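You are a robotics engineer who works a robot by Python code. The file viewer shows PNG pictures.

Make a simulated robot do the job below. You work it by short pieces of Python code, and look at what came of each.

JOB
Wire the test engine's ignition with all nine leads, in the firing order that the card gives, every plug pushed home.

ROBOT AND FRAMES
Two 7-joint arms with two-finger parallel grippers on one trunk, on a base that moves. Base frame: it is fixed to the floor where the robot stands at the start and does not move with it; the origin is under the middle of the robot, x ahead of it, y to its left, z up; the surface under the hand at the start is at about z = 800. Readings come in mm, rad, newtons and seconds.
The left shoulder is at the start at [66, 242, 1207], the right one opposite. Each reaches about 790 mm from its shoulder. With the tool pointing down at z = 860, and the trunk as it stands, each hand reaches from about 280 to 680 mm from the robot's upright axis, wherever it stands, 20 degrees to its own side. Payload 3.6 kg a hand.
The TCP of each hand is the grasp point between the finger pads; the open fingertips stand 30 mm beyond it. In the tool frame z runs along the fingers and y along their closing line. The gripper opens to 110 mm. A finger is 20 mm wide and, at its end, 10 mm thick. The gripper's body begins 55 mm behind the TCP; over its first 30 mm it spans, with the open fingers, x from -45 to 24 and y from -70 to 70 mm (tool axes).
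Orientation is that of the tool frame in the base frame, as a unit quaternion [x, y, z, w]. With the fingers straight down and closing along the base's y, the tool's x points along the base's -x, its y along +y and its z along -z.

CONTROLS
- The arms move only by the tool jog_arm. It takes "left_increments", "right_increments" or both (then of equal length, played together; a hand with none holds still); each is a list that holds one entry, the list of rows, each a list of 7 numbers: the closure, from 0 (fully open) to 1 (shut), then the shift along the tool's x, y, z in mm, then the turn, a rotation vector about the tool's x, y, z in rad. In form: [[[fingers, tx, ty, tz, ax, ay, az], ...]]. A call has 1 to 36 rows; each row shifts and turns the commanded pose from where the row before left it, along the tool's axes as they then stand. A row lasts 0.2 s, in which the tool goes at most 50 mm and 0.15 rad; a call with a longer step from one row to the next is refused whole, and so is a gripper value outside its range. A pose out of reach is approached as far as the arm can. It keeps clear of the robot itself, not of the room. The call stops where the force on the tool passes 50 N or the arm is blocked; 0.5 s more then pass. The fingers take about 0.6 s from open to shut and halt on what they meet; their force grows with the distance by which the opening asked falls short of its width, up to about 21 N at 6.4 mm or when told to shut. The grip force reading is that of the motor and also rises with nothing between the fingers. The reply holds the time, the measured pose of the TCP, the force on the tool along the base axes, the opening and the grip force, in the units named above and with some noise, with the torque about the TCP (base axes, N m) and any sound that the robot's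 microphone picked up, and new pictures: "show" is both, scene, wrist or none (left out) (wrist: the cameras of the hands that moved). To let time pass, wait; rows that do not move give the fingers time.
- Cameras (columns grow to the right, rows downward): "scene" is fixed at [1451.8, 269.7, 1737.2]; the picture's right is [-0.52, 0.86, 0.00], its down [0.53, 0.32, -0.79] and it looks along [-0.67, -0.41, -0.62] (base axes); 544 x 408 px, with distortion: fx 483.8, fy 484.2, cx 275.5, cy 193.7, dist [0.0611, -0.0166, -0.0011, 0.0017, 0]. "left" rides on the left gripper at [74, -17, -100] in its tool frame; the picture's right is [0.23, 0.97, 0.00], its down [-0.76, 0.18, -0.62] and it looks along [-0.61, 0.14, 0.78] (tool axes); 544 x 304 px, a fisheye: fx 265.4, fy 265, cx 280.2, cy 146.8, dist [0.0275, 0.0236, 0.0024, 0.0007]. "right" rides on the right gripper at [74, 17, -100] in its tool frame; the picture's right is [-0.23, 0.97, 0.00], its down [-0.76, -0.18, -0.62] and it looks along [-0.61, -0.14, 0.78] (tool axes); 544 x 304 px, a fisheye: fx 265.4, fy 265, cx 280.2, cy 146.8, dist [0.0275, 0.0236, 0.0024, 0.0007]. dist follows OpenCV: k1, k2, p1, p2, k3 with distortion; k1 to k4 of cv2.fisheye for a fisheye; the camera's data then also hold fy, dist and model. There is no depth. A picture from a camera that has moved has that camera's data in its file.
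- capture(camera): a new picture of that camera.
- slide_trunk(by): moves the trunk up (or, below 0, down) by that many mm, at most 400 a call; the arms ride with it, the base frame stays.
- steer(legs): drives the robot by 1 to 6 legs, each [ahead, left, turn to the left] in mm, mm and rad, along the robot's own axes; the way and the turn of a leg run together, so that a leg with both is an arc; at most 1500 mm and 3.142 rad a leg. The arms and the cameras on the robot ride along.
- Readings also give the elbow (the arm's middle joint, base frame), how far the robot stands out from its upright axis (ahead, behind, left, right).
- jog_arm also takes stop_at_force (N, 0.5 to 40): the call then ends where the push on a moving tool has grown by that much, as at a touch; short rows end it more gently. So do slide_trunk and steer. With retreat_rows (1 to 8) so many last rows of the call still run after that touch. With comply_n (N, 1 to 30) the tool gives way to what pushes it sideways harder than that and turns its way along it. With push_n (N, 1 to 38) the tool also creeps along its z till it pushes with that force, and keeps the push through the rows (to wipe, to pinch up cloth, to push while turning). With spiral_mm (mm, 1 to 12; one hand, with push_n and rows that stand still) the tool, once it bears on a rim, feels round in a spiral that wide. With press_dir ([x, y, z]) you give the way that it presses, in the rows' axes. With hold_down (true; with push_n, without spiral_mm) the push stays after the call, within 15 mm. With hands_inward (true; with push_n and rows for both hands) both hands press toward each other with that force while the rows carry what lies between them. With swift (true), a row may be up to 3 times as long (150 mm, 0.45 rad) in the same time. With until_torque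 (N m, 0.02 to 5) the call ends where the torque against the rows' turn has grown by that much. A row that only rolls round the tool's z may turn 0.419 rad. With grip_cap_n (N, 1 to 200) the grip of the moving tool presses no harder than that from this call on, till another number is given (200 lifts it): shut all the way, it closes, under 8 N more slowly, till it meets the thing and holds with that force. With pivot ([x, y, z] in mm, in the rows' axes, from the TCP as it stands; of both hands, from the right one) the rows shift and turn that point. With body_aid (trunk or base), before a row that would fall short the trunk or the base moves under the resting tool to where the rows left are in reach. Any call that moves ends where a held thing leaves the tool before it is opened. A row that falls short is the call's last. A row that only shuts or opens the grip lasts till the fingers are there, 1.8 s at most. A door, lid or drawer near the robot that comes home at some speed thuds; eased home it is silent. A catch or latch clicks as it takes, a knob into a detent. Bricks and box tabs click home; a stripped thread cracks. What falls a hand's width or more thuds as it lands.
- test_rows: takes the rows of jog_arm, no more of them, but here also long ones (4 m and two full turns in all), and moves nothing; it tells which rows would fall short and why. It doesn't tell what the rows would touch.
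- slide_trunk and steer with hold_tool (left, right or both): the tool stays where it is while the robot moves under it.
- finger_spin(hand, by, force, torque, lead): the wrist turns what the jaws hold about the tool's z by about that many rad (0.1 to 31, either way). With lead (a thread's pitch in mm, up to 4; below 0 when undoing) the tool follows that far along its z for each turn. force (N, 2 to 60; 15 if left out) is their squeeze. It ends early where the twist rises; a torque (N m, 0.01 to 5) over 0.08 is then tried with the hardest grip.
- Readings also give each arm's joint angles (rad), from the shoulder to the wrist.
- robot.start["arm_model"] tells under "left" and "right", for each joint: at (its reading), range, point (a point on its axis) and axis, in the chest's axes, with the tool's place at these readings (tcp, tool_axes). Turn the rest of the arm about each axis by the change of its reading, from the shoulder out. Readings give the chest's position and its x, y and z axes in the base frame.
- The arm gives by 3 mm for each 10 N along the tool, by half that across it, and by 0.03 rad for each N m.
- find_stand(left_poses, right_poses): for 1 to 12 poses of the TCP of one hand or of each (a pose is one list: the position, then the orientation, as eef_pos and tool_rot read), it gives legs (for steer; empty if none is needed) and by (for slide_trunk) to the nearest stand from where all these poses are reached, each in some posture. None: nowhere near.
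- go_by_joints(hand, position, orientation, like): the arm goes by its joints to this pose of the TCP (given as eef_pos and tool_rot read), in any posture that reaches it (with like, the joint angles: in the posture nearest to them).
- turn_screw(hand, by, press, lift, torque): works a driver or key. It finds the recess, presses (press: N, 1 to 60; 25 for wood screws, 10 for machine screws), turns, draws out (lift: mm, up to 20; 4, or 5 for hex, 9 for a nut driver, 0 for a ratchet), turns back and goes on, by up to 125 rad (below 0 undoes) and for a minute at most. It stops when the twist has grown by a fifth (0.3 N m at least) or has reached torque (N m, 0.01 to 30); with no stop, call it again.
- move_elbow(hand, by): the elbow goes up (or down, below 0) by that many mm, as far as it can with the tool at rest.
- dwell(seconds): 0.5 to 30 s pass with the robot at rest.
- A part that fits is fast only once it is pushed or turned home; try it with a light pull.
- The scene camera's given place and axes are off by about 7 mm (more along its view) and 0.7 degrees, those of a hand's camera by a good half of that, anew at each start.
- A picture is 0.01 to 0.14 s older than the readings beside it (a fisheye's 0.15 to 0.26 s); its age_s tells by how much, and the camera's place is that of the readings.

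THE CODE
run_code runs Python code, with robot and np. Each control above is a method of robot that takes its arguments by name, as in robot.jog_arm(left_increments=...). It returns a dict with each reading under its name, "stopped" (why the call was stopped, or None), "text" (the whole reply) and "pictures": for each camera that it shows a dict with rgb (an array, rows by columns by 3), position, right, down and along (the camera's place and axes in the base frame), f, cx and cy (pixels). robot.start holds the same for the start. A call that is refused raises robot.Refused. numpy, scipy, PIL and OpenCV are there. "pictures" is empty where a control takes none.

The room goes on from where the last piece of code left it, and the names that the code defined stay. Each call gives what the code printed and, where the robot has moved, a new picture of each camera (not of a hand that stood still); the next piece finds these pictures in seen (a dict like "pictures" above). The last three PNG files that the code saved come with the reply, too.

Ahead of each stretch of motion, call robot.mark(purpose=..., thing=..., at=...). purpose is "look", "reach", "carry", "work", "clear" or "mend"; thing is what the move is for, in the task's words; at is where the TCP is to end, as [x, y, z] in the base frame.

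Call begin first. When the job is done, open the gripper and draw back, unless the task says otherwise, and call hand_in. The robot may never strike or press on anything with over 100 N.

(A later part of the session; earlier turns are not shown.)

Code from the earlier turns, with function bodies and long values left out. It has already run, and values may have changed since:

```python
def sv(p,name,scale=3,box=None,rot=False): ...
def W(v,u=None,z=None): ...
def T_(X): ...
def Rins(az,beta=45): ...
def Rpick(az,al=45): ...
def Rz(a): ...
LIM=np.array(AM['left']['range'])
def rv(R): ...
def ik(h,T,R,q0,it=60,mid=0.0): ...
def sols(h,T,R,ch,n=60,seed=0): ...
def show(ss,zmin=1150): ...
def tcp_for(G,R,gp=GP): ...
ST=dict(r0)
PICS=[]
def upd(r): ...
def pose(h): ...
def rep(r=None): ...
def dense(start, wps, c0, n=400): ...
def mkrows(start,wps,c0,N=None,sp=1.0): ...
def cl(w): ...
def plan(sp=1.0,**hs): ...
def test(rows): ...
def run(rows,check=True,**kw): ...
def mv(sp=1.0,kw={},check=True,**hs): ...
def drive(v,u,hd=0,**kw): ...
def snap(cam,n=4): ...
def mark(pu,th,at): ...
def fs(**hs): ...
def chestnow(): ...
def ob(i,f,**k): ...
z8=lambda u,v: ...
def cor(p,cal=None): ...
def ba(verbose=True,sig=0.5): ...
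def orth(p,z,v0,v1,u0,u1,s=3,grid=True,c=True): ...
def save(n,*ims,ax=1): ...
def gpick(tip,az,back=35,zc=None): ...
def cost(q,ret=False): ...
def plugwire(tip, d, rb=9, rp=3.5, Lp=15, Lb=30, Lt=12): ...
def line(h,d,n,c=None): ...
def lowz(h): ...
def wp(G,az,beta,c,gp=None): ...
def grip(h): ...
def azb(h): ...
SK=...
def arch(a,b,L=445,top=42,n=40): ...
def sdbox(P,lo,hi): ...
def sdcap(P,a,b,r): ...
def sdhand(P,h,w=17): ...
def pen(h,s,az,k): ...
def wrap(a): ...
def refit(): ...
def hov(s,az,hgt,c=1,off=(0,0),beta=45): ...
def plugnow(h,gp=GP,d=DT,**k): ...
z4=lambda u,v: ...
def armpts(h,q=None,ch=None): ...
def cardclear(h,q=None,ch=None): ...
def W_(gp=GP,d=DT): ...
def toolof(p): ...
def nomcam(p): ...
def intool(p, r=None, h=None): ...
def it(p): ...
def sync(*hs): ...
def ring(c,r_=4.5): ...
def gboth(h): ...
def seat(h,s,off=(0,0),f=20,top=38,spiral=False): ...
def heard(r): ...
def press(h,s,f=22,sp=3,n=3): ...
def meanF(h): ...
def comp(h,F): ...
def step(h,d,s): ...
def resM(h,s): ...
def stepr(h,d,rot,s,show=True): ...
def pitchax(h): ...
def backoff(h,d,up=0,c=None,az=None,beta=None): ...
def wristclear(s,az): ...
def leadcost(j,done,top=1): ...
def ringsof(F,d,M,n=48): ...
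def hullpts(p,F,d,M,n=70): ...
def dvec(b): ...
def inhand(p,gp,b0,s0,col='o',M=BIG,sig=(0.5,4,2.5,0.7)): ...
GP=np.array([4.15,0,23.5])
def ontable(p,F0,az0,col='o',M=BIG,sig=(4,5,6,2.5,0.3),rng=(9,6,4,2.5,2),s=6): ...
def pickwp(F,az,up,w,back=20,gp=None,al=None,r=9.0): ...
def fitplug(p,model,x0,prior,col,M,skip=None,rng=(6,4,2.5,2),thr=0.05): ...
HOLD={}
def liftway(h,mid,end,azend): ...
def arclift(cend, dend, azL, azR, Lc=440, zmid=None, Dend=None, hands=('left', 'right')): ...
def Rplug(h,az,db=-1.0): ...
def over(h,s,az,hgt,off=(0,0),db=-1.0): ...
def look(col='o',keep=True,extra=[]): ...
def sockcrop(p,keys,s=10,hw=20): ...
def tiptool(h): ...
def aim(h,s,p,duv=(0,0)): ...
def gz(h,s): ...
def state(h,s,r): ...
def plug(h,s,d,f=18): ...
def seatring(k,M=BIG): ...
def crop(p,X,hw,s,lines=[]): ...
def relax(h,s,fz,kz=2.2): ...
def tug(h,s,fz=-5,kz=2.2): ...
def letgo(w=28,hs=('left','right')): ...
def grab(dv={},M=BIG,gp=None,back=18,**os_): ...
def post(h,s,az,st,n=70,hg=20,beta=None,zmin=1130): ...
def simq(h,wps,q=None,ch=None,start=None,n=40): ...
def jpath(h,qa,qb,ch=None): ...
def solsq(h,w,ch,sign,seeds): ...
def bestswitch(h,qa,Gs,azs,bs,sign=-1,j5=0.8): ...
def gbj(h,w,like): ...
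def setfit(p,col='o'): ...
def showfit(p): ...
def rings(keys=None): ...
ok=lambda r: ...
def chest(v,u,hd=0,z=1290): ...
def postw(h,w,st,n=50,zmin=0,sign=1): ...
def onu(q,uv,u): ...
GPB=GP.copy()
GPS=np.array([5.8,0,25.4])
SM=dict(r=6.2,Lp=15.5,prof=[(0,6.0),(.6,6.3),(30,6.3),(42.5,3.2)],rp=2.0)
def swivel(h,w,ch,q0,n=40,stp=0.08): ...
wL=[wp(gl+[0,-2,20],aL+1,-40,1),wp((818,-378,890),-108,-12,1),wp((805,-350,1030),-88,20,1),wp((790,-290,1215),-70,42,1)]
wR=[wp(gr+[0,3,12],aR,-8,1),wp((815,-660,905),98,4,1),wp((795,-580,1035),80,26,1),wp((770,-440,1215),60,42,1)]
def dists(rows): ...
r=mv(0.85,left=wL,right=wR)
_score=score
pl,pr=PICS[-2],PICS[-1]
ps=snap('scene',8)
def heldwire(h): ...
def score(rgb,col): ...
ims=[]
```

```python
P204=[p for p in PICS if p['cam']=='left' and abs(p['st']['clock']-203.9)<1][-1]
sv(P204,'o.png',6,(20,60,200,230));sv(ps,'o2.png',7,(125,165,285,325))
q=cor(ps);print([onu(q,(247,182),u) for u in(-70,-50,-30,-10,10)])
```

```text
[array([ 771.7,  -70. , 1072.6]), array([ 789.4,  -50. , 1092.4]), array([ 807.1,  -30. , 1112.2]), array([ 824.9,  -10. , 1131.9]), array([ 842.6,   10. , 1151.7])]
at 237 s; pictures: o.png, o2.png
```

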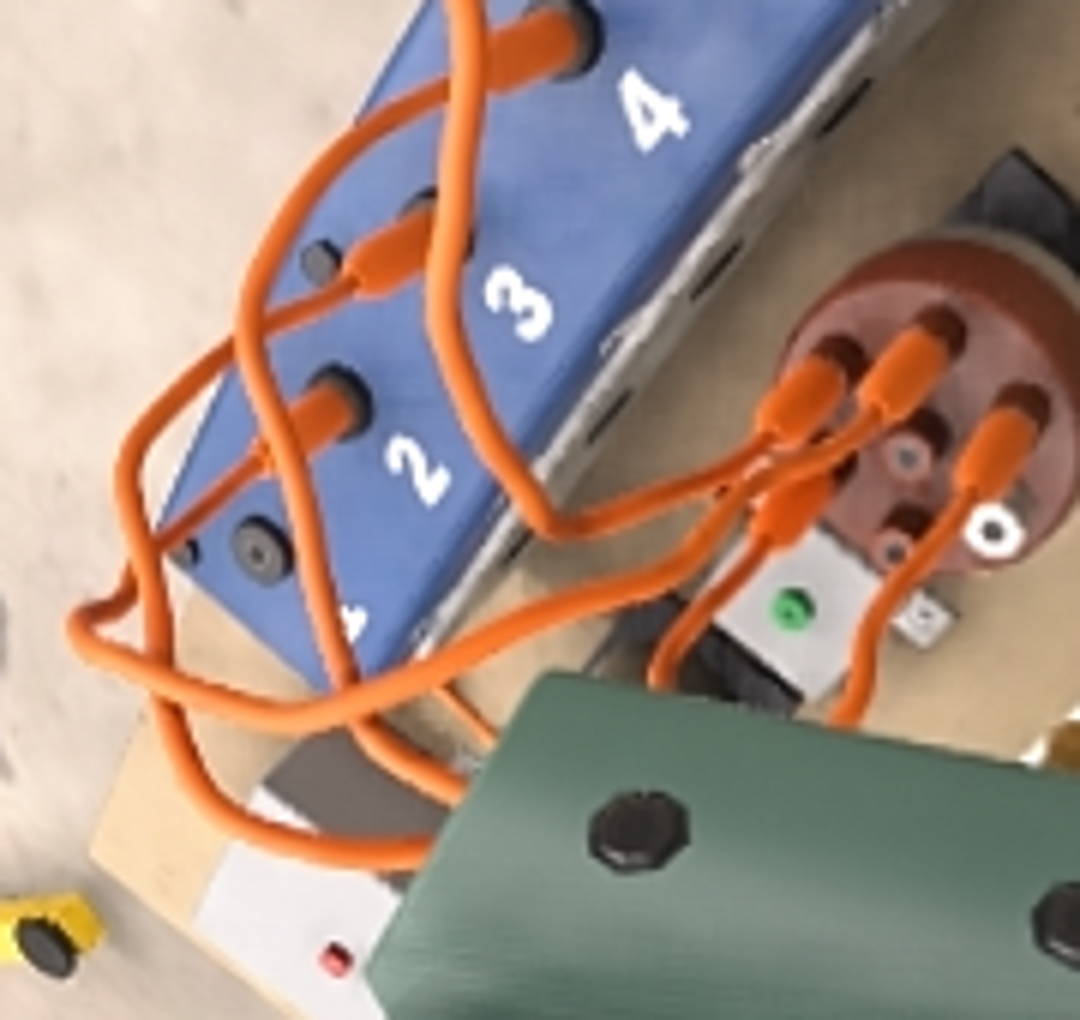

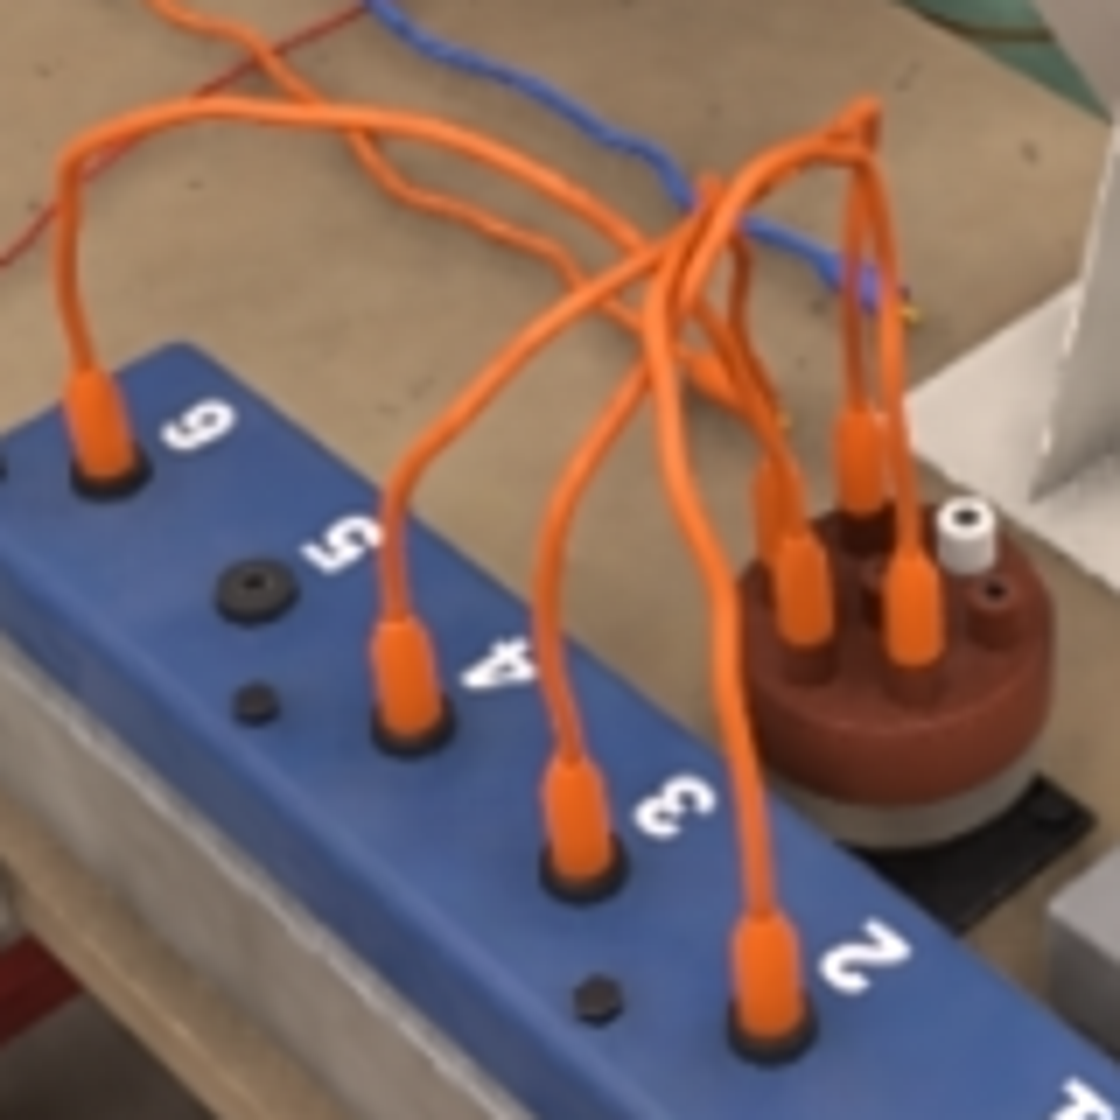

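```python
r=drive(320,0,0);rep(r)
oL_=over('left','coilgreen',-72,35,db=-0.5);oR_=over('right','mod',57,38,db=-0.5)
def at(G,o): return (W(G)-o[1]@GP,o[1],1)
ww={'left':[at((792,235,1195),oL_),at((798,225,1065),oL_),oL_],'right':[at((766,112,1180),oR_),at((775,118,1010),oR_),oR_]}
fin=over('right','mod',57,-15.5)
for h in ww:
    for q,e in simq(h,ww[h]+([fin] if h=='right' else[]),n=7): pt,t=armpts(h,q);print('  ',np.round(q,2).tolist(),round(e,1),pt[3],pt[5],cardclear(h,q))
rows=plan(0.6,**ww);print(len(rows['left']),test(rows),dists(rows))
```

```text
l tcp [ 796.7  171.  1234.7] F [ 0.2 -0.1  0.2] open 11.4 gf 20.5 el [ 563.7  488.2 1278.7] q [1.53, 1.02, -1.15, 1.92, -1.69, 1.42, -0.73]
r tcp [ 770.9  -18.1 1236.8] F [0.4 0.9 0.1] open 11.4 gf 20.8 el [ 638.4 -400.6 1318. ] q [1.72, 0.6, -1.35, 2.02, -2.05, 1.29, 0.07]
base [326.3  -0.4] -0.68 chest [ 352.3   -3.4 1290.6] t 239.8
  > stops so far: 1
   [1.53, 1.02, -1.15, 1.92, -1.69, 1.42, -0.73] 0.0 [ 563.9  488.3 1280.8] [ 754.1  291.4 1375.3] 248
   [1.5, 1.18, -1.14, 1.9, -1.6, 1.47, -0.94] 0.1 [ 523.8  514.  1280.7] [ 747.9  352.5 1367.7] 258
   [1.45, 1.23, -1.15, 1.89, -1.57, 1.46, -1.03] 0.0 [ 509.   521.3 1276.8] [ 747.1  373.2 1348.9] 248
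   [1.36, 1.24, -1.18, 1.9, -1.57, 1.34, -1.04] 0.0 [ 505.4  522.2 1264.5] [ 748.8  370.8 1305.2] 213
   [1.25, 1.22, -1.22, 1.89, -1.58, 1.19, -1.05] 0.0 [ 506.3  519.7 1247.2] [ 751.7  365.9 1247.9] 172
   [1.16, 1.18, -1.26, 1.85, -1.6, 1.07, -1.06] 0.0 [ 512.   513.7 1229.4] [ 754.6  358.8 1197.9] 142
   [1.08, 1.11, -1.3, 1.79, -1.62, 0.97, -1.06] 0.0 [ 521.9  503.1 1208.9] [ 757.9  345.9 1150.5] 119
   [1.71, 0.6, -1.36, 2.02, -2.05, 1.29, 0.07] 0.0 [ 638.  -401.9 1315.2] [ 706.7 -127.9 1378. ] 242
   [1.72, 0.34, -1.43, 1.94, -2.22, 1.3, 0.3] 0.2 [ 669.3 -326.1 1318.2] [ 691.1  -40.6 1360.1] 220
   [1.67, 0.25, -1.49, 1.9, -2.34, 1.27, 0.39] 0.0 [ 676.5 -298.4 1300.9] [ 686.1  -10.1 1324.6] 185
   [1.54, 0.24, -1.58, 1.88, -2.48, 1.18, 0.45] 0.1 [ 675.6 -295.9 1258.3] [ 688.8   -6.8 1255.2] 123
   [1.39, 0.23, -1.66, 1.79, -2.61, 1.06, 0.48] 0.2 [ 667.  -291.8 1208.6] [ 694.2   -5.6 1175.2] 63
   [1.26, 0.23, -1.7, 1.65, -2.64, 0.9, 0.45] 0.1 [ 653.6 -293.3 1170.1] [ 711.6  -16.8 1107.1] 46
   [1.13, 0.19, -1.73, 1.47, -2.68, 0.75, 0.44] 0.1 [ 636.9 -279.2 1132.4] [ 714.6  -16.9 1037.9] 7
19 every row is in reach [151, 148, 143, 138, 133, 128, 125, 124, 122, 120, 119, 118, 117, 117, 116, 116, 117, 118, 119]
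at 240 s; pictures: scene, right, left
```

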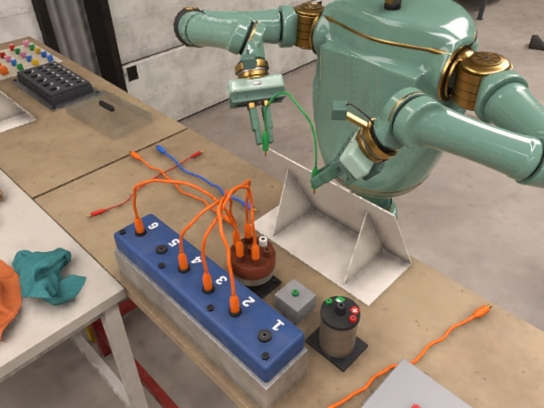

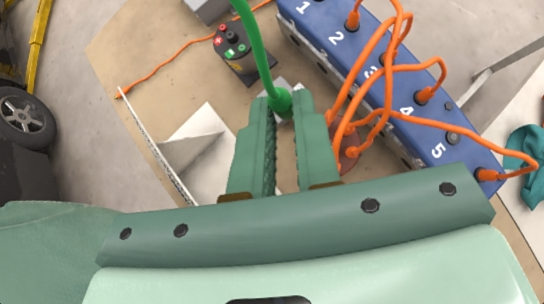

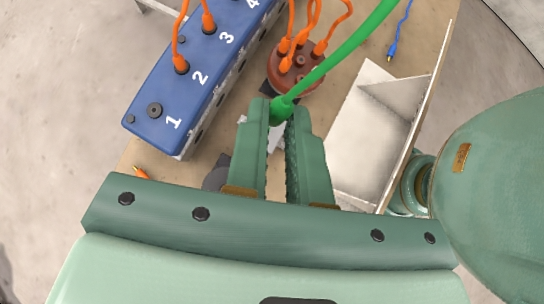

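```python
mark('carry','green lead',oR_[0])
r=run(rows);rep(r);print(cardclear('right'))
S=swivel('right',(*pose('right'),1),chestnow(),ST['right_joint angles'])
for q in S[::3]:
    qf=simq('right',[fin],q,n=5)[-1][0];print(np.round(q,2).tolist(),armpts('right',q)[0][3],cardclear('right',q),'->',np.round(qf,2).tolist(),cardclear('right',qf))
```

```text
l tcp [ 796.6  227.  1007.7] F [-0.9  0.8 -0.8] open 11.4 gf 21.5 el [ 522.   502.7 1208.6] q [1.08, 1.12, -1.3, 1.8, -1.62, 0.97, -1.06]
r tcp [782.1  87.3 946.6] F [ 0.6  0.4 -0.8] open 11.4 gf 21.2 el [ 649.8 -293.  1155.1] q [1.21, 0.23, -1.69, 1.61, -2.66, 0.88, 0.42]
base [326.3  -0.7] -0.68 chest [ 352.3   -3.3 1290.4] t 244.0
  > left joints allow a turn about the tool's z of: [1.92, -4.014]
  > right joints allow a turn about the tool's z of: [3.142, -4.538]
  > stops so far: 1
36
[0.86, 0.19, -1.25, 1.6, -2.83, 1.16, -0.05] [ 595.3 -281.1 1076.6] -24 -> [0.78, 0.16, -1.26, 1.47, -2.82, 1.01, -0.07] -34
[0.96, 0.22, -1.38, 1.6, -2.77, 1.08, 0.09] [ 613.  -288.5 1098.8] -5 -> [0.88, 0.19, -1.39, 1.47, -2.77, 0.94, 0.07] -36
[1.07, 0.23, -1.52, 1.6, -2.71, 0.99, 0.23] [ 629.2 -292.2 1122.7] 14 -> [0.98, 0.2, -1.53, 1.47, -2.72, 0.87, 0.21] -18
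[1.18, 0.23, -1.65, 1.6, -2.67, 0.91, 0.37] [ 643.6 -292.1 1147.7] 32 -> [1.08, 0.19, -1.66, 1.47, -2.69, 0.79, 0.36] -1
[1.28, 0.22, -1.78, 1.6, -2.63, 0.82, 0.51] [ 655.9 -288.4 1173.3] 41 -> [1.17, 0.18, -1.79, 1.47, -2.67, 0.72, 0.51] 14
[1.38, 0.19, -1.9, 1.6, -2.61, 0.74, 0.67] [ 665.8 -281.1 1198.8] 41 -> [1.26, 0.15, -1.92, 1.47, -2.66, 0.65, 0.67] 24
[1.47, 0.15, -2.02, 1.6, -2.62, 0.66, 0.83] [ 673.2 -270.9 1223.4] 41 -> [1.34, 0.12, -2.03, 1.47, -2.68, 0.58, 0.84] 30
[1.55, 0.11, -2.13, 1.6, -2.64, 0.58, 1.01] [ 678.1 -258.3 1246.1] 41 -> [1.42, 0.08, -2.14, 1.47, -2.71, 0.53, 1.02] 33
[1.63, 0.06, -2.23, 1.6, -2.68, 0.52, 1.19] [ 680.5 -244.4 1266.4] 41 -> [1.48, 0.04, -2.23, 1.47, -2.77, 0.48, 1.19] 35
[1.69, 0.01, -2.31, 1.6, -2.76, 0.47, 1.38] [ 680.9 -230.  1283.3] 41 -> [1.53, -0.01, -2.31, 1.47, -2.84, 0.44, 1.38] 36
at 244 s; pictures: scene, right, left
```

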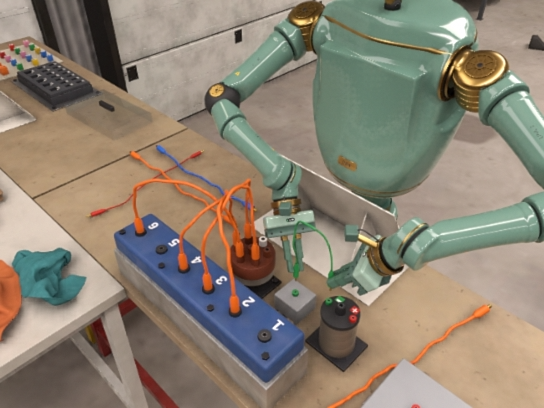

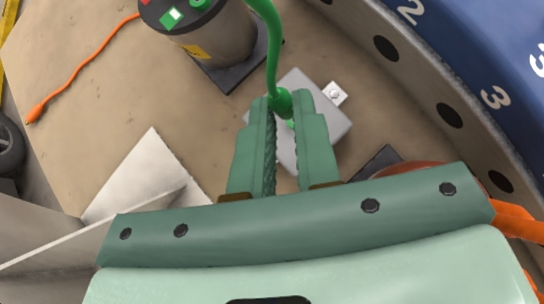

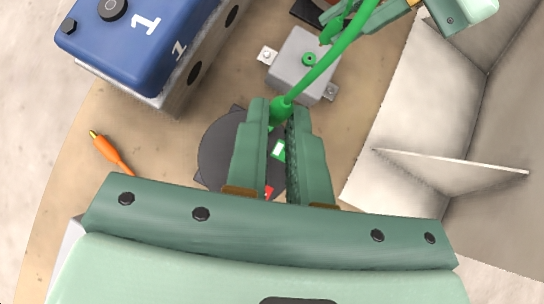

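```python
r=upd(robot.move_elbow(hand='right',by=80));rep(r);print(cardclear('right'))
pl=snap('left',6);pr=snap('right',6);ps=snap('scene',8)
save('o.png',np.concatenate([sockcrop(pl,['coilgreen','mod'],10,20),sockcrop(pr,['mod','coilgreen'],10,20)],1),np.concatenate([showfit(pl),showfit(pr),crop(ps,SK['mod']+[0,0,30],25,8,heldwire('right')+rings(['mod'])),crop(ps,SK['coilgreen']+[0,0,30],25,8,heldwire('left')+rings(['coilgreen']))],1),ax=0)
```

```text
l tcp [ 796.5  227.5 1007.8] F [-0.6 -0.1 -1. ] open 11.4 gf 20.7 el [ 522.   502.7 1208.6] q [1.08, 1.12, -1.3, 1.8, -1.62, 0.97, -1.06]
r tcp [782.1  87.2 946.7] F [-0.8  0.1 -1.2] open 11.4 gf 21.0 el [ 676.4 -262.3 1239.3] q [1.53, 0.12, -2.09, 1.61, -2.64, 0.61, 0.96]
base [326.3  -0.7] -0.68 chest [ 353.8   -3.  1291.1] t 245.1
  > stops so far: 1
41
at 245 s; pictures: scene, o.png
```

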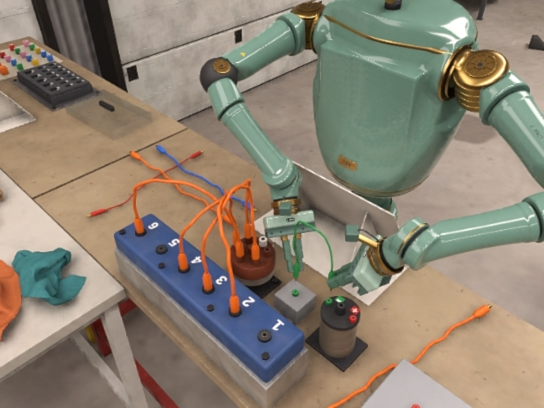

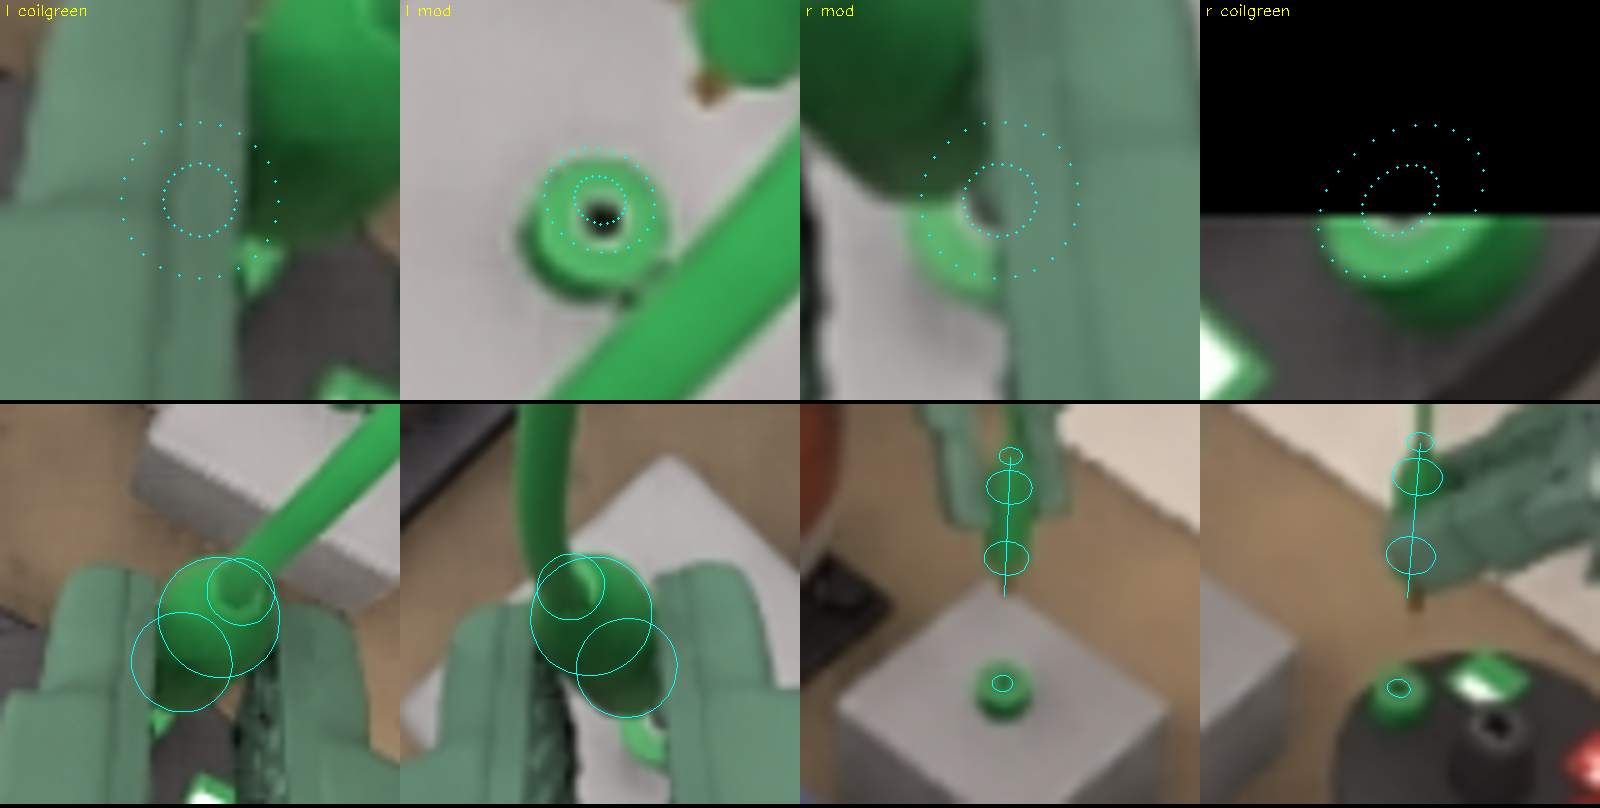

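```python
dR=aim('right','mod',pr,(-0.1,0.5));dL=aim('left','coilgreen',pl,(0.6,1.6))
r=plug('right','mod',dR+[0,0,1.5]);print(cardclear('right'),T_(ST['right_elbow']))
if ok(r):
    tug('right','mod',-4)
    r=plug('left','coilgreen',dL+[0,0,2.5])
    if ok(r): tug('left','coilgreen',-4)
```

```text
right mod seen off [-0.3 -0.3  0. ] aim [  0.6   0.5 -36.5] axis lean deg [-0.4 -0.7]
left coilgreen seen off [-1.1  0.9  0. ] aim [  1.8  -1.2 -35.1] axis lean deg [-0.2  0.5]
right mod proud 1.0 G off [0.9 1. ] F [-0.9 -1.1  3.8] resM [0.05, -0.04, 0.04] ['heard: snap', "stopped in row 16 (right hand): the force on the tool changed by as much as was asked; the commanded pose now lies on the row's line, as far along as the tool got"]
28 [ 667.4 -261.7 1187.2]
right mod proud 1.2 G off [0.9 0.9] F [ 0.4  1.7 -6.6] resM [-0.01, 0.04, 0.01] []
left coilgreen proud 4.8 G off [0.2 0.9] F [-0.9  3.3  2.9] resM [-0.07, -0.03, -0.01] ['heard: snap', "stopped in row 13 (left hand): the force on the tool changed by as much as was asked; the commanded pose now lies on the row's line, as far along as the tool got"]
left coilgreen proud 4.9 G off [0.4 1.2] F [-0.1  2.8 -5.2] resM [-0.06, -0.04, -0.01] []
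at 257 s; pictures: scene, right, left
```

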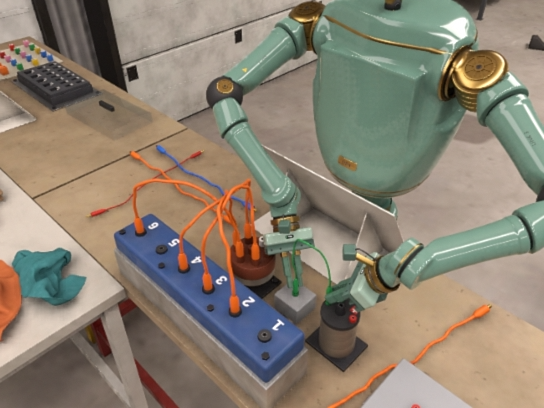

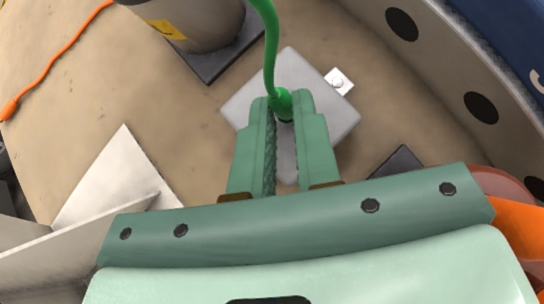

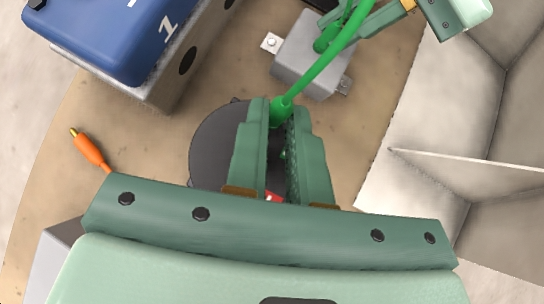

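```python
ps=snap('scene',10)
save('o.png',crop(ps,SK['coilgreen']+[0,0,15],20,12,seatring('coilgreen',SM)),crop(ps,SK['coilgreen']+[0,0,15],20,12),crop(ps,SK['mod']+[0,0,15],20,12,seatring('mod',SM)))
```

```text
at 257 s; pictures: o.png
```

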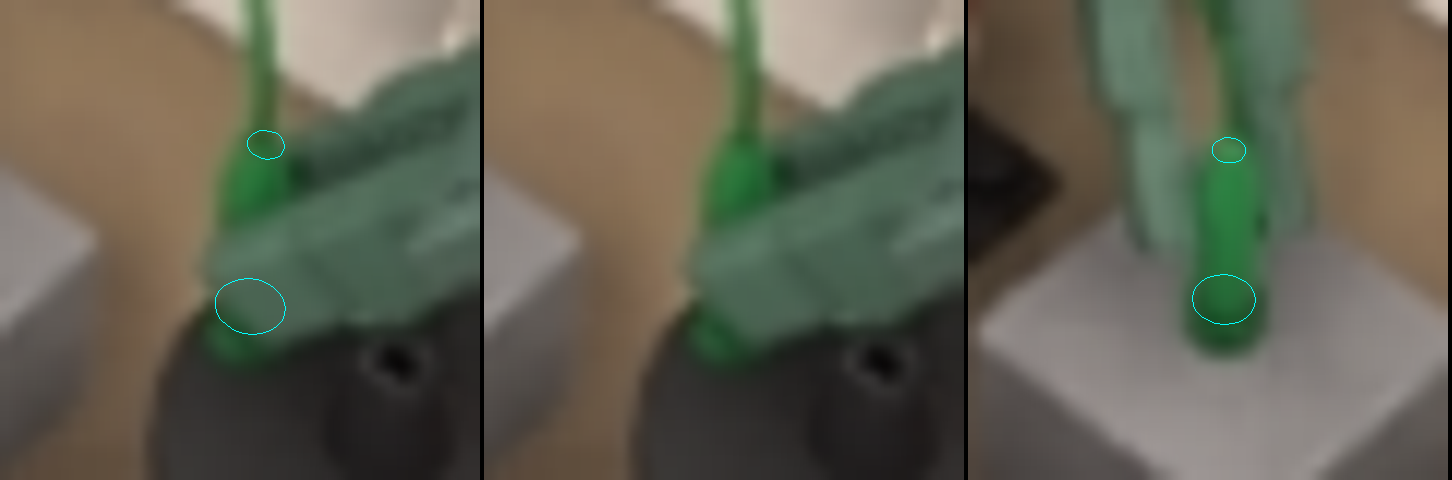

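```python
GP[:]=GPB
for az in(-35,-48):
  for u in(60,160,260):
    ch=chest(322,u,0,1290);w=wp(SK['TC']+[0,0,20],az,42,1)
    ss=[x for x in sols('right',w[0],w[1],ch,50) if x[0][2]<0 and x[0][0]>0]
    print('az',az,'u',u)
    for sg in(1,-1):
        c=sorted([x for x in ss if x[0][5]*sg>0],key=lambda x:x[1][2])
        for q,el,m in c[::max(1,len(c)//3)]: print('   ',np.round(q,2).tolist(),el,round(m,2),cardclear('right',q,ch))
GP[:]=GPS
```

```text
az -35 u 60
    [0.41, -0.07, -0.75, 1.71, 1.79, 2.24, 0.38] [ 490.3 -140.9 1003.2] 0.33 -39
    [0.64, 0.12, -1.04, 1.71, 1.99, 2.45, 0.54] [ 548.1 -193.8 1032.6] 0.41 -39
    [1.58, 0.1, -2.15, 1.71, -2.86, 1.87, 1.85] [ 679.4 -188.2 1252.7] 0.0 15
    [1.58, 0.1, -2.15, 1.71, -2.86, 1.87, 1.85] [ 679.4 -188.2 1252.7] 0.0 15
    [0.32, -0.16, -0.64, 1.71, 0.05, -2.11, -1.35] [ 467.4 -113.5  999.6] 0.24 -37
    [0.18, -0.4, -0.41, 1.71, -0.36, -1.81, -1.72] [ 426.   -48.8 1011. ] 0.0 -31
    [0.71, 0.16, -1.13, 1.71, 0.87, -2.48, -0.59] [ 565.1 -205.4 1046.3] 0.38 -36
    [1.77, -0.06, -2.39, 1.71, 1.54, -1.57, -0.08] [ 678.4 -141.7 1307.8] 0.17 15
az -35 u 160
    [0.13, -0.29, -0.22, 1.91, 1.84, 1.74, 0.11] [414.6  15.1 994.5] 0.11 -34
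    [0.54, 0.38, -0.9, 1.91, 2.16, 2.31, 0.56] [ 520.1 -176.2 1031.7] 0.55 -34
    [1.7, 0.33, -2.32, 1.91, -2.86, 1.69, 1.99] [ 671.1 -161.8 1287. ] 0.0 15
    [1.84, 0.17, -2.52, 1.91, -2.67, 1.47, 2.23] [ 677.  -117.8 1327.4] 0.04 15
    [0.28, 0.08, -0.53, 1.91, 0.23, -2.1, -1.43] [457.5 -92.5 988.8] 0.48 -39
    [0.56, 0.39, -0.92, 1.91, 0.73, -2.32, -0.87] [ 522.5 -178.5 1034. ] 0.55 -34
    [1.69, 0.34, -2.31, 1.91, 1.3, -1.71, -0.13] [ 670.1 -165.2 1283. ] 0.26 15
az -35 u 260
    [0.15, 0.08, -0.17, 2.01, 2.14, 1.86, 0.11] [422.8  -0.3 981. ] 0.48 -37
    [0.16, 0.1, -0.19, 2.01, 2.14, 1.88, 0.13] [424.2  -8.  981.8] 0.5 -36
    [0.33, 0.51, -0.57, 2.01, 2.34, 2.05, 0.5] [ 463.6 -120.7 1024.9] 0.5 -31
    [1.07, 0.85, -1.55, 2.01, 2.86, 1.93, 1.26] [ 559.8 -197.3 1166.8] 0.0 12
    [0.23, 0.34, -0.39, 2.01, 0.42, -2.0, -1.5] [442.8 -75.5 999.5] 0.5 -35
    [0.37, 0.56, -0.63, 2.01, 0.63, -2.06, -1.19] [ 471.5 -133.7 1035.3] 0.5 -28
    [0.53, 0.7, -0.87, 2.01, 0.76, -2.06, -0.99] [ 497.5 -166.4 1071.5] 0.5 -19
    [1.64, 0.71, -2.27, 2.01, 1.06, -1.64, -0.35] [ 620.1 -166.9 1270.7] 0.3 15
az -48 u 60
    [0.29, -0.4, -0.45, 1.56, 1.49, 2.03, 0.44] [ 456.2  -48.  1019.5] 0.0 -36
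    [0.71, 0.04, -1.06, 1.56, 1.82, 2.71, 0.53] [ 565.9 -169.9 1046.1] 0.16 -40
    [1.51, 0.06, -2.06, 1.56, -2.86, 2.04, 1.82] [ 676.6 -173.  1234.2] 0.0 35
    [0.36, -0.29, -0.56, 1.56, -0.06, -2.19, -1.17] [ 474.8  -76.3 1013.7] 0.11 -40
    [0.83, 0.1, -1.22, 1.56, 1.22, -2.73, -0.11] [ 591.9 -186.  1069.5] 0.13 -30
    [0.9, 0.12, -1.3, 1.56, 1.31, -2.71, -0.05] [ 604.6 -192.  1083.5] 0.15 -24
    [1.67, -0.05, -2.27, 1.56, 1.71, -1.78, 0.02] [ 679.  -142.8 1278.9] 0.3 35
    [1.81, -0.19, -2.47, 1.56, 1.79, -1.52, -0.02] [ 670.4 -103.6 1316.7] 0.1 35
az -48 u 160
    [0.29, -0.1, -0.43, 1.79, 1.69, 2.15, 0.31] [460.4 -36.9 992.8] 0.3 -42
    [0.56, 0.26, -0.86, 1.79, 1.89, 2.55, 0.48] [ 529.1 -140.2 1026.5] 0.31 -41
    [1.6, 0.32, -2.17, 1.79, -2.86, 1.9, 1.92] [ 670.9 -156.9 1258.9] 0.0 35
    [1.6, 0.32, -2.17, 1.79, -2.86, 1.9, 1.92] [ 670.9 -156.9 1258.9] 0.0 35
    [0.31, -0.05, -0.48, 1.79, 0.13, -2.21, -1.25] [467.8 -51.9 993.3] 0.35 -44
    [0.7, 0.36, -1.05, 1.79, 1.05, -2.6, -0.38] [ 557.8 -166.8 1054.5] 0.26 -34
    [1.75, 0.2, -2.38, 1.79, 1.54, -1.68, 0.02] [ 678.6 -122.8 1300.6] 0.19 35
az -48 u 260
    [0.2, -0.24, -0.01, 1.92, 1.85, 1.77, 0.12] [435.   92.4 991.8] 0.16 -42
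    [1.14, 0.75, -1.6, 1.92, 2.86, 2.13, 1.35] [ 585.5 -173.5 1170. ] 0.0 24
    [1.71, 0.56, -2.34, 1.92, -2.86, 1.69, 1.99] [ 645.  -128.4 1287.5] 0.0 35
    [1.85, 0.4, -2.57, 1.92, -2.68, 1.48, 2.22] [ 660.2  -88.8 1326.3] 0.0 35
    [0.28, 0.21, -0.37, 1.92, 0.34, -2.16, -1.31] [459.1 -35.3 993.9] 0.6 -42
    [0.55, 0.57, -0.83, 1.92, 0.85, -2.33, -0.73] [ 511.8 -132.6 1055. ] 0.53 -28
    [1.4, 0.72, -1.92, 1.92, 1.25, -1.97, -0.23] [ 611.8 -165.5 1218.2] 0.6 35
    [1.71, 0.56, -2.35, 1.92, 1.3, -1.69, -0.12] [ 645.1 -128.3 1287.7] 0.22 35
at 257 s; pictures: none, as the robot has not moved
```

```python
def bestm(h,w,ch,q0):
    S=[q for q in swivel(h,w,ch,q0,25,0.06) if q[5]>0]
    if not S: return None
    m=[np.minimum(q-LIM[:,0],LIM[:,1]-q).min() for q in S];i=int(np.argmax(m));return round(m[i],2),np.round(S[i],2).tolist(),armpts(h,S[i],ch)[0][3],cardclear(h,S[i],ch)
for az in(-45,):
  w=wp(SK['TC']+[0,0,20],az,42,1,GPB)
  for z in(1200,1290,1370):
    for u in(160,260,340):
      for hd in(0,-12):
        print(az,z,u,hd,bestm('right',w,chest(318,u,hd,z),[1.8,.3,-2.45,1.9,-2.75,1.55,2.15]))
```

```text
-45 1200 160 0 (np.float64(0.28), [2.02, 0.3, -2.28, 2.04, -2.58, 1.81, 2.02], array([ 681.6, -153. , 1273.7]), 30)
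-45 1200 160 -12 (np.float64(0.34), [1.98, 0.06, -2.21, 1.83, -2.52, 1.71, 1.91], array([ 634.2, -149.7, 1266.9]), 30)
-45 1200 260 0 (np.float64(0.14), [2.09, 0.6, -2.42, 2.16, -2.72, 1.7, 1.96], array([ 642.5, -142.3, 1278.9]), 30)
-45 1200 260 -12 (np.float64(0.24), [2.02, 0.34, -2.3, 1.95, -2.62, 1.6, 1.87], array([ 603.2, -132.6, 1273.4]), 30)
-45 1200 340 0 (np.float64(0.04), [2.15, 0.88, -2.5, 2.18, -2.82, 1.61, 1.8], array([ 588.4, -130.4, 1267.5]), 30)
-45 1200 340 -12 (np.float64(0.18), [2.05, 0.56, -2.37, 1.98, -2.68, 1.49, 1.79], array([ 563.5, -111.1, 1271.3]), 30)
-45 1290 160 0 (np.float64(0.19), [1.74, 0.22, -2.37, 1.81, -2.66, 1.66, 2.11], array([ 673.7, -129.6, 1299.3]), 30)
-45 1290 160 -12 (np.float64(0.24), [1.71, -0.01, -2.32, 1.6, -2.59, 1.57, 1.99], array([ 623.8, -125.6, 1290.5]), 30)
-45 1290 260 0 (np.float64(0.07), [1.81, 0.48, -2.49, 1.93, -2.78, 1.53, 2.12], array([ 649.2, -109.6, 1313. ]), 30)
-45 1290 260 -12 (np.float64(0.16), [1.74, 0.25, -2.38, 1.72, -2.7, 1.47, 1.97], array([ 602. , -106.5, 1299.3]), 30)
-45 1290 340 0 (np.float64(0.0), [1.85, 0.7, -2.57, 1.94, -2.86, 1.41, 2.05], array([ 612.2,  -91.1, 1316.1]), 30)
-45 1290 340 -12 (np.float64(0.12), [1.78, 0.44, -2.44, 1.74, -2.74, 1.32, 1.95], array([ 573.3,  -79.5, 1305.7]), 30)
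-45 1370 160 0 (np.float64(0.15), [1.47, 0.16, -2.4, 1.52, -2.71, 1.54, 2.12], array([ 651.2, -111.1, 1312.4]), 30)
-45 1370 160 -12 (np.float64(0.19), [1.43, -0.07, -2.37, 1.29, -2.64, 1.44, 1.98], array([ 598.6, -103.3, 1300.4]), 30)
-45 1370 260 0 (np.float64(0.05), [1.52, 0.4, -2.48, 1.64, -2.81, 1.41, 2.17], array([ 637.1,  -85.9, 1328. ]), 30)
-45 1370 260 -12 (np.float64(0.14), [1.48, 0.16, -2.42, 1.42, -2.71, 1.31, 2.02], array([ 587.6,  -76.3, 1315.6]), 30)
-45 1370 340 0 (np.float64(0.0), [1.56, 0.57, -2.57, 1.65, -2.86, 1.25, 2.19], array([ 615.5,  -56. , 1339.6]), 30)
-45 1370 340 -12 (np.float64(0.1), [1.51, 0.33, -2.47, 1.44, -2.75, 1.17, 2.03], array([ 568.2,  -45.9, 1323.4]), 30)
at 257 s; pictures: none, as the robot has not moved
```

```python
for u in(40,100):
    ch=chest(320,u,0,1290);q=[1.72,.6,-1.5,2.0,-2.05,1.29,.07]
    print('stand u',u)
    for G,az in[((790,-40,1220),60),((790,-30,1220),30),((785,-20,1220),0),((775,0,1220),-25),((770,5,1220),-45),((770,5,1100),-45),((785,-12,1000),-45),((803,-29,939),-45)]:
        b=bestm('right',wp(G,az,42,1,GPB),ch,q);print('  ',G,az,b)
        if b: q=b[1]
    print('  L',bestm('left',wp(SK['coilc']+[0,0,20],-50,42,1,GPB),ch,[1.3,1,-1.6,1.8,-1.6,.8,-.8]))
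```

```text
stand u 40
   (790, -40, 1220) 60 (np.float64(0.47), [2.31, 0.79, -2.09, 2.04, -1.41, 0.74, -0.12], array([ 561.6, -406. , 1423.6]), 244)
   (790, -30, 1220) 30 (np.float64(0.31), [2.01, 0.72, -1.66, 2.2, -2.27, 1.34, 0.71], array([ 603.5, -386.2, 1376.7]), 232)
   (785, -20, 1220) 0 (np.float64(0.37), [2.17, 0.42, -1.79, 2.14, -2.42, 1.71, 1.24], array([ 625.4, -303.6, 1432.2]), 227)
   (775, 0, 1220) -25 (np.float64(0.53), [2.25, 0.13, -1.86, 1.92, -2.31, 1.95, 1.51], array([ 627.4, -214.4, 1461.4]), 227)
   (770, 5, 1220) -45 (np.float64(0.4), [2.15, 0.0, -1.79, 1.7, -2.46, 2.34, 1.49], array([ 642. , -174.1, 1435.1]), 231)
   (770, 5, 1100) -45 (np.float64(0.35), [1.94, -0.05, -1.96, 1.74, -2.5, 2.15, 1.78], array([ 665.7, -157.8, 1370.1]), 117)
   (785, -12, 1000) -45 (np.float64(0.32), [1.78, -0.08, -2.15, 1.65, -2.53, 1.93, 1.96], array([ 674.4, -151.1, 1314.2]), 47)
   (803, -29, 939) -45 (np.float64(0.3), [1.67, -0.1, -2.27, 1.53, -2.53, 1.76, 2.03], array([ 674.9, -148.7, 1277.9]), 30)
  L (np.float64(0.6), [1.27, 1.08, -1.7, 1.92, -2.1, 0.55, -0.07], array([ 524.8,  544. , 1222.1]), 90)
stand u 100
   (790, -40, 1220) 60 (np.float64(0.47), [2.31, 0.98, -2.09, 2.05, -1.36, 0.85, -0.36], array([ 529.3, -385.4, 1398.7]), 244)
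   (790, -30, 1220) 30 (np.float64(0.26), [2.12, 0.92, -1.79, 2.25, -2.15, 1.21, 0.61], array([ 557.4, -372.3, 1380.1]), 232)
   (785, -20, 1220) 0 (np.float64(0.26), [1.98, 0.66, -1.6, 2.25, -2.59, 1.89, 1.0], array([ 616.6, -308.6, 1375.8]), 227)
   (775, 0, 1220) -25 (np.float64(0.43), [2.21, 0.34, -1.83, 2.08, -2.43, 2.02, 1.44], array([ 626. , -218.7, 1446. ]), 227)
   (770, 5, 1220) -45 (np.float64(0.56), [2.26, 0.16, -1.91, 1.89, -2.3, 2.15, 1.61], array([ 626.6, -165.4, 1461.5]), 231)
   (770, 5, 1100) -45 (np.float64(0.48), [2.06, 0.08, -2.09, 1.92, -2.37, 1.95, 1.92], array([ 657.7, -140.5, 1403.8]), 117)
   (785, -12, 1000) -45 (np.float64(0.33), [1.84, 0.06, -2.23, 1.82, -2.53, 1.83, 2.05], array([ 676.3, -137.2, 1333.6]), 47)
   (803, -29, 939) -45 (np.float64(0.26), [1.7, 0.07, -2.3, 1.69, -2.61, 1.73, 2.08], array([ 679.6, -141. , 1287.6]), 30)
  L (np.float64(0.49), [1.19, 0.94, -1.61, 1.94, -2.38, 0.68, 0.15], array([ 551.9,  577.6, 1197.9]), 90)
at 257 s; pictures: none, as the robot has not moved
```

```python
def testlong(h,wps):
    p,R=pose(h);rows=[]
    for w in wps: rows.append([1.0]+list(map(float,R.T@(w[0]-p)))+list(map(float,rv(R.T@w[1]))));p,R=w[0],w[1]
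    return robot.test_rows(**{h+'_increments':[rows]})['text']
for az in(-45,-35,-20):
    print(az,testlong('right',[wp(G,a,42,1,GPB) for G,a in[((770,60,1200),57),((785,-60,1220),30),((785,-70,1220),0),((770,-60,1220),az),((770,-60,1100),az),((785,-75,1000),az),((803,-92,939),az)]]))
```

```text
-45 every row is in reach
-35 every row is in reach
-20 every row is in reach
at 257 s; pictures: scene
```

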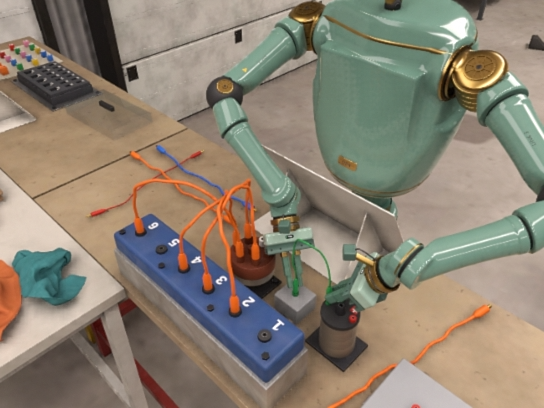

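```python
mark('clear','green lead',W(720,-80,1220))
letgo(22)
wR=[backoff('right',26,8),wp((768,98,1000),57,42,cl(24)),wp((752,80,1140),60,36,cl(28)),wp((715,-70,1205),75,12,cl(30))]
wL=[backoff('left',30,8),wp((785,255,1050),-74,38,cl(26)),wp((730,205,1200),-85,12,cl(30))]
for h,w in(('left',wL),('right',wR)):
    for q,e in simq(h,w,n=7): pt,t=armpts(h,q);print('  ',np.round(q,2).tolist(),round(e,1),pt[3],pt[5],cardclear(h,q))
r=mv(0.8,left=wL,right=wR);rep(r);GP[:]=GPB
ps=snap('scene',8)
save('o.png',crop(ps,SK['coilgreen']+[0,0,15],20,12,seatring('coilgreen',SM)),crop(ps,SK['coilgreen']+[0,0,15],20,12),crop(ps,SK['mod']+[0,0,15],20,12,seatring('mod',SM)))
```

```text
open [21.3, 21.7] ['stops so far: 1']
   [0.98, 1.07, -1.3, 1.71, -1.58, 0.88, -1.14] 0.0 [ 523.   496.6 1187.2] [ 757.5  349.5 1102.3] 114
   [1.04, 1.17, -1.28, 1.78, -1.55, 0.97, -1.16] 0.0 [ 506.4  513.5 1211.7] [ 750.4  372.6 1144.9] 126
   [1.14, 1.24, -1.26, 1.83, -1.57, 1.13, -1.18] 0.1 [ 496.4  523.4 1234.7] [ 748.5  386.5 1195.9] 151
   [1.28, 1.25, -1.26, 1.9, -1.67, 1.33, -1.14] 0.1 [ 499.   525.1 1252.7] [ 746.8  375.2 1251.2] 173
   [1.44, 1.21, -1.26, 1.96, -1.8, 1.58, -1.12] 0.1 [ 513.5  520.  1269.5] [ 743.3  347.9 1307.3] 198
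   [1.6, 1.13, -1.28, 2.0, -1.9, 1.83, -1.1] 0.1 [ 537.7  507.4 1289.8] [ 736.2  308.7 1360.1] 227
   [1.76, 0.99, -1.31, 2.01, -1.96, 2.06, -1.09] 0.1 [ 570.6  482.6 1318.9] [ 725.5  255.3 1409.4] 258
   [1.36, 0.13, -2.06, 1.48, -2.72, 0.55, 0.91] 0.0 [ 664.4 -261.7 1188.4] [ 714.7  -20.4 1036.6] 30
   [1.51, 0.21, -2.03, 1.73, -2.71, 0.7, 0.92] 0.2 [ 673.6 -288.  1234.8] [ 696.2  -31.7 1102.2] 30
   [1.7, 0.22, -2.0, 1.88, -2.54, 0.78, 0.89] 0.2 [ 677.9 -290.  1294.9] [ 686.6  -25.8 1177. ] 58
   [1.94, 0.24, -1.97, 1.95, -2.17, 0.78, 0.74] 0.0 [ 666.2 -295.8 1369.7] [ 686.9  -28.  1262.1] 125
   [2.12, 0.27, -1.95, 1.95, -1.78, 0.81, 0.44] 0.2 [ 645.  -304.4 1422.1] [ 689.5  -34.4 1328. ] 183
   [2.25, 0.36, -1.94, 1.94, -1.46, 1.05, -0.05] 0.0 [ 620.  -332.9 1452.2] [ 698.4  -63.2 1382.4] 231
   [2.36, 0.52, -1.99, 1.98, -1.36, 1.32, -0.44] 0.0 [ 587.  -379.  1467.3] [ 702.1 -118.8 1414.5] 259
l tcp [ 727.7  215.9 1224.3] F [-0.7  0.2  0.2] open 29.5 gf 0.0 el [ 572.1  481.9 1321.4] q [1.76, 1.0, -1.31, 2.02, -1.96, 2.06, -1.09]
r tcp [ 710.7  -76.6 1231.7] F [ 0.8  0.1 -0.5] open 29.8 gf 0.1 el [ 595.4 -384.2 1453.9] q [2.3, 0.53, -1.91, 1.98, -1.44, 1.4, -0.42]
base [326.3  -0.7] -0.68 chest [ 351.9   -2.7 1290.6] t 261.9
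  > left joints allow a turn about the tool's z of: [1.92, -4.538]
  > right joints allow a turn about the tool's z of: [3.491, -2.443]
  > stops so far: 1
at 262 s; pictures: scene, right, left, o.png
```

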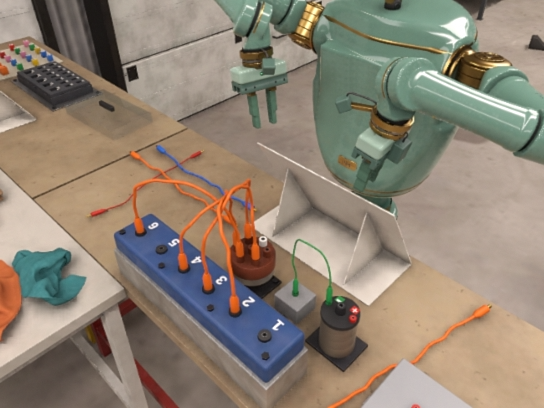

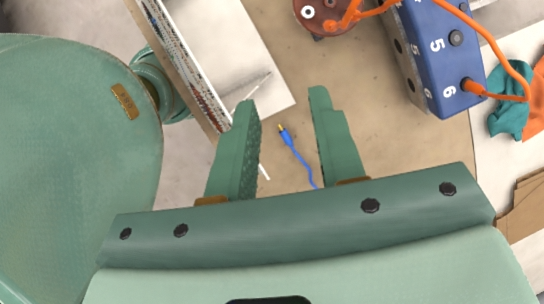

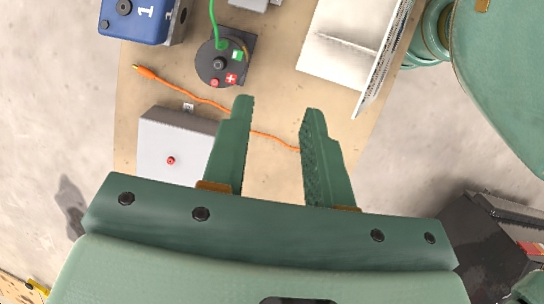

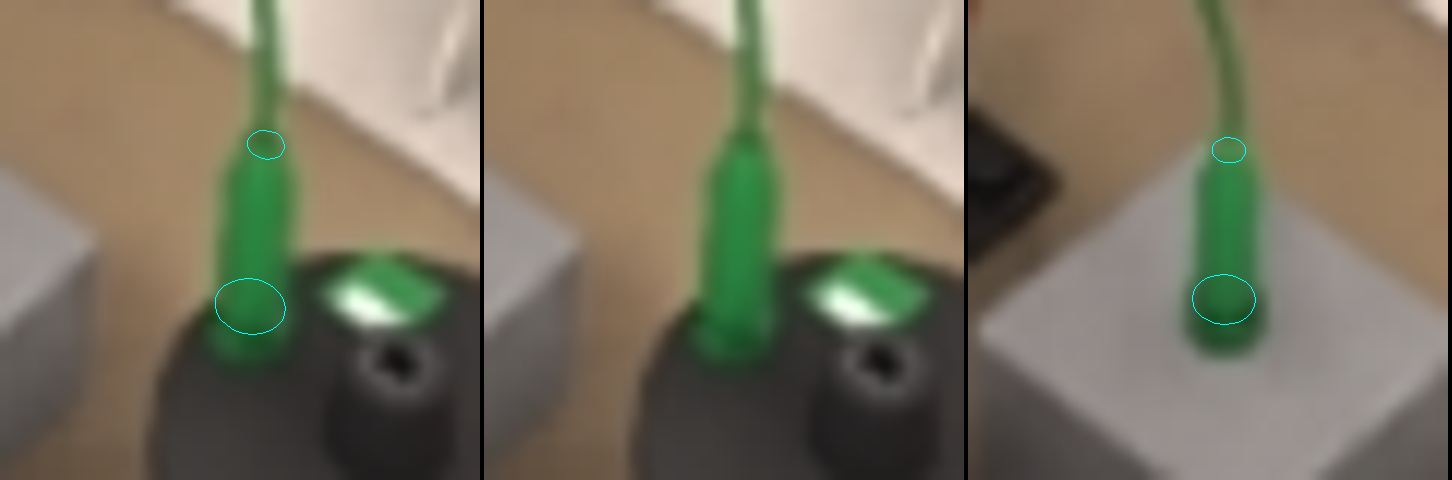

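```python
pr=snap('right');bL0,im=ontable(pr,(613,-232),90,'b');print(bL0)
mark('reach','blue lead',pickwp((611,-714),-90,0,30)[0])
r=drive(312,-450,0);rep(r)
pr=snap('right');pl=snap('left')
save('o.png',orth(pr,807,540,780,-790,-180,1.5),orth(pl,807,540,780,-790,-180,1.5),ax=0)
P_=[p for p in PICS if p['cam']=='right' and abs(p['st']['clock']-222.0)<1][-1]
bR0,im2=ontable(P_,(611,-714),-98,'b');print(bR0);save('o2.png',im,im2)
```

```text
{'F': array([ 612.1, -233.2,  808.7]), 'az': np.float64(90.20990996257649), 'pitch': np.float64(-0.7089714965742062)}
l tcp [ 709.5 -227.8 1224.9] F [-0.4 -0.4 -0.7] open 29.5 gf 0.0 el [ 547.6   38.2 1320.9] q [1.76, 1.0, -1.31, 2.02, -1.96, 2.06, -1.09]
r tcp [ 693.7 -521.3 1229.3] F [ 0.8 -0.2 -0.1] open 29.8 gf 0.1 el [ 579.4 -823.3 1453. ] q [2.3, 0.53, -1.91, 1.98, -1.44, 1.4, -0.42]
base [ 310.1 -447.2] -0.74 chest [ 334.4 -446.9 1290.6] t 265.3
  > stops so far: 1
{'F': array([ 618.1, -706.7,  808.4]), 'az': np.float64(-96.82404387367276), 'pitch': np.float64(-1.1935311219669407)}
at 265 s; pictures: scene, right, left, o.png, o2.png
```

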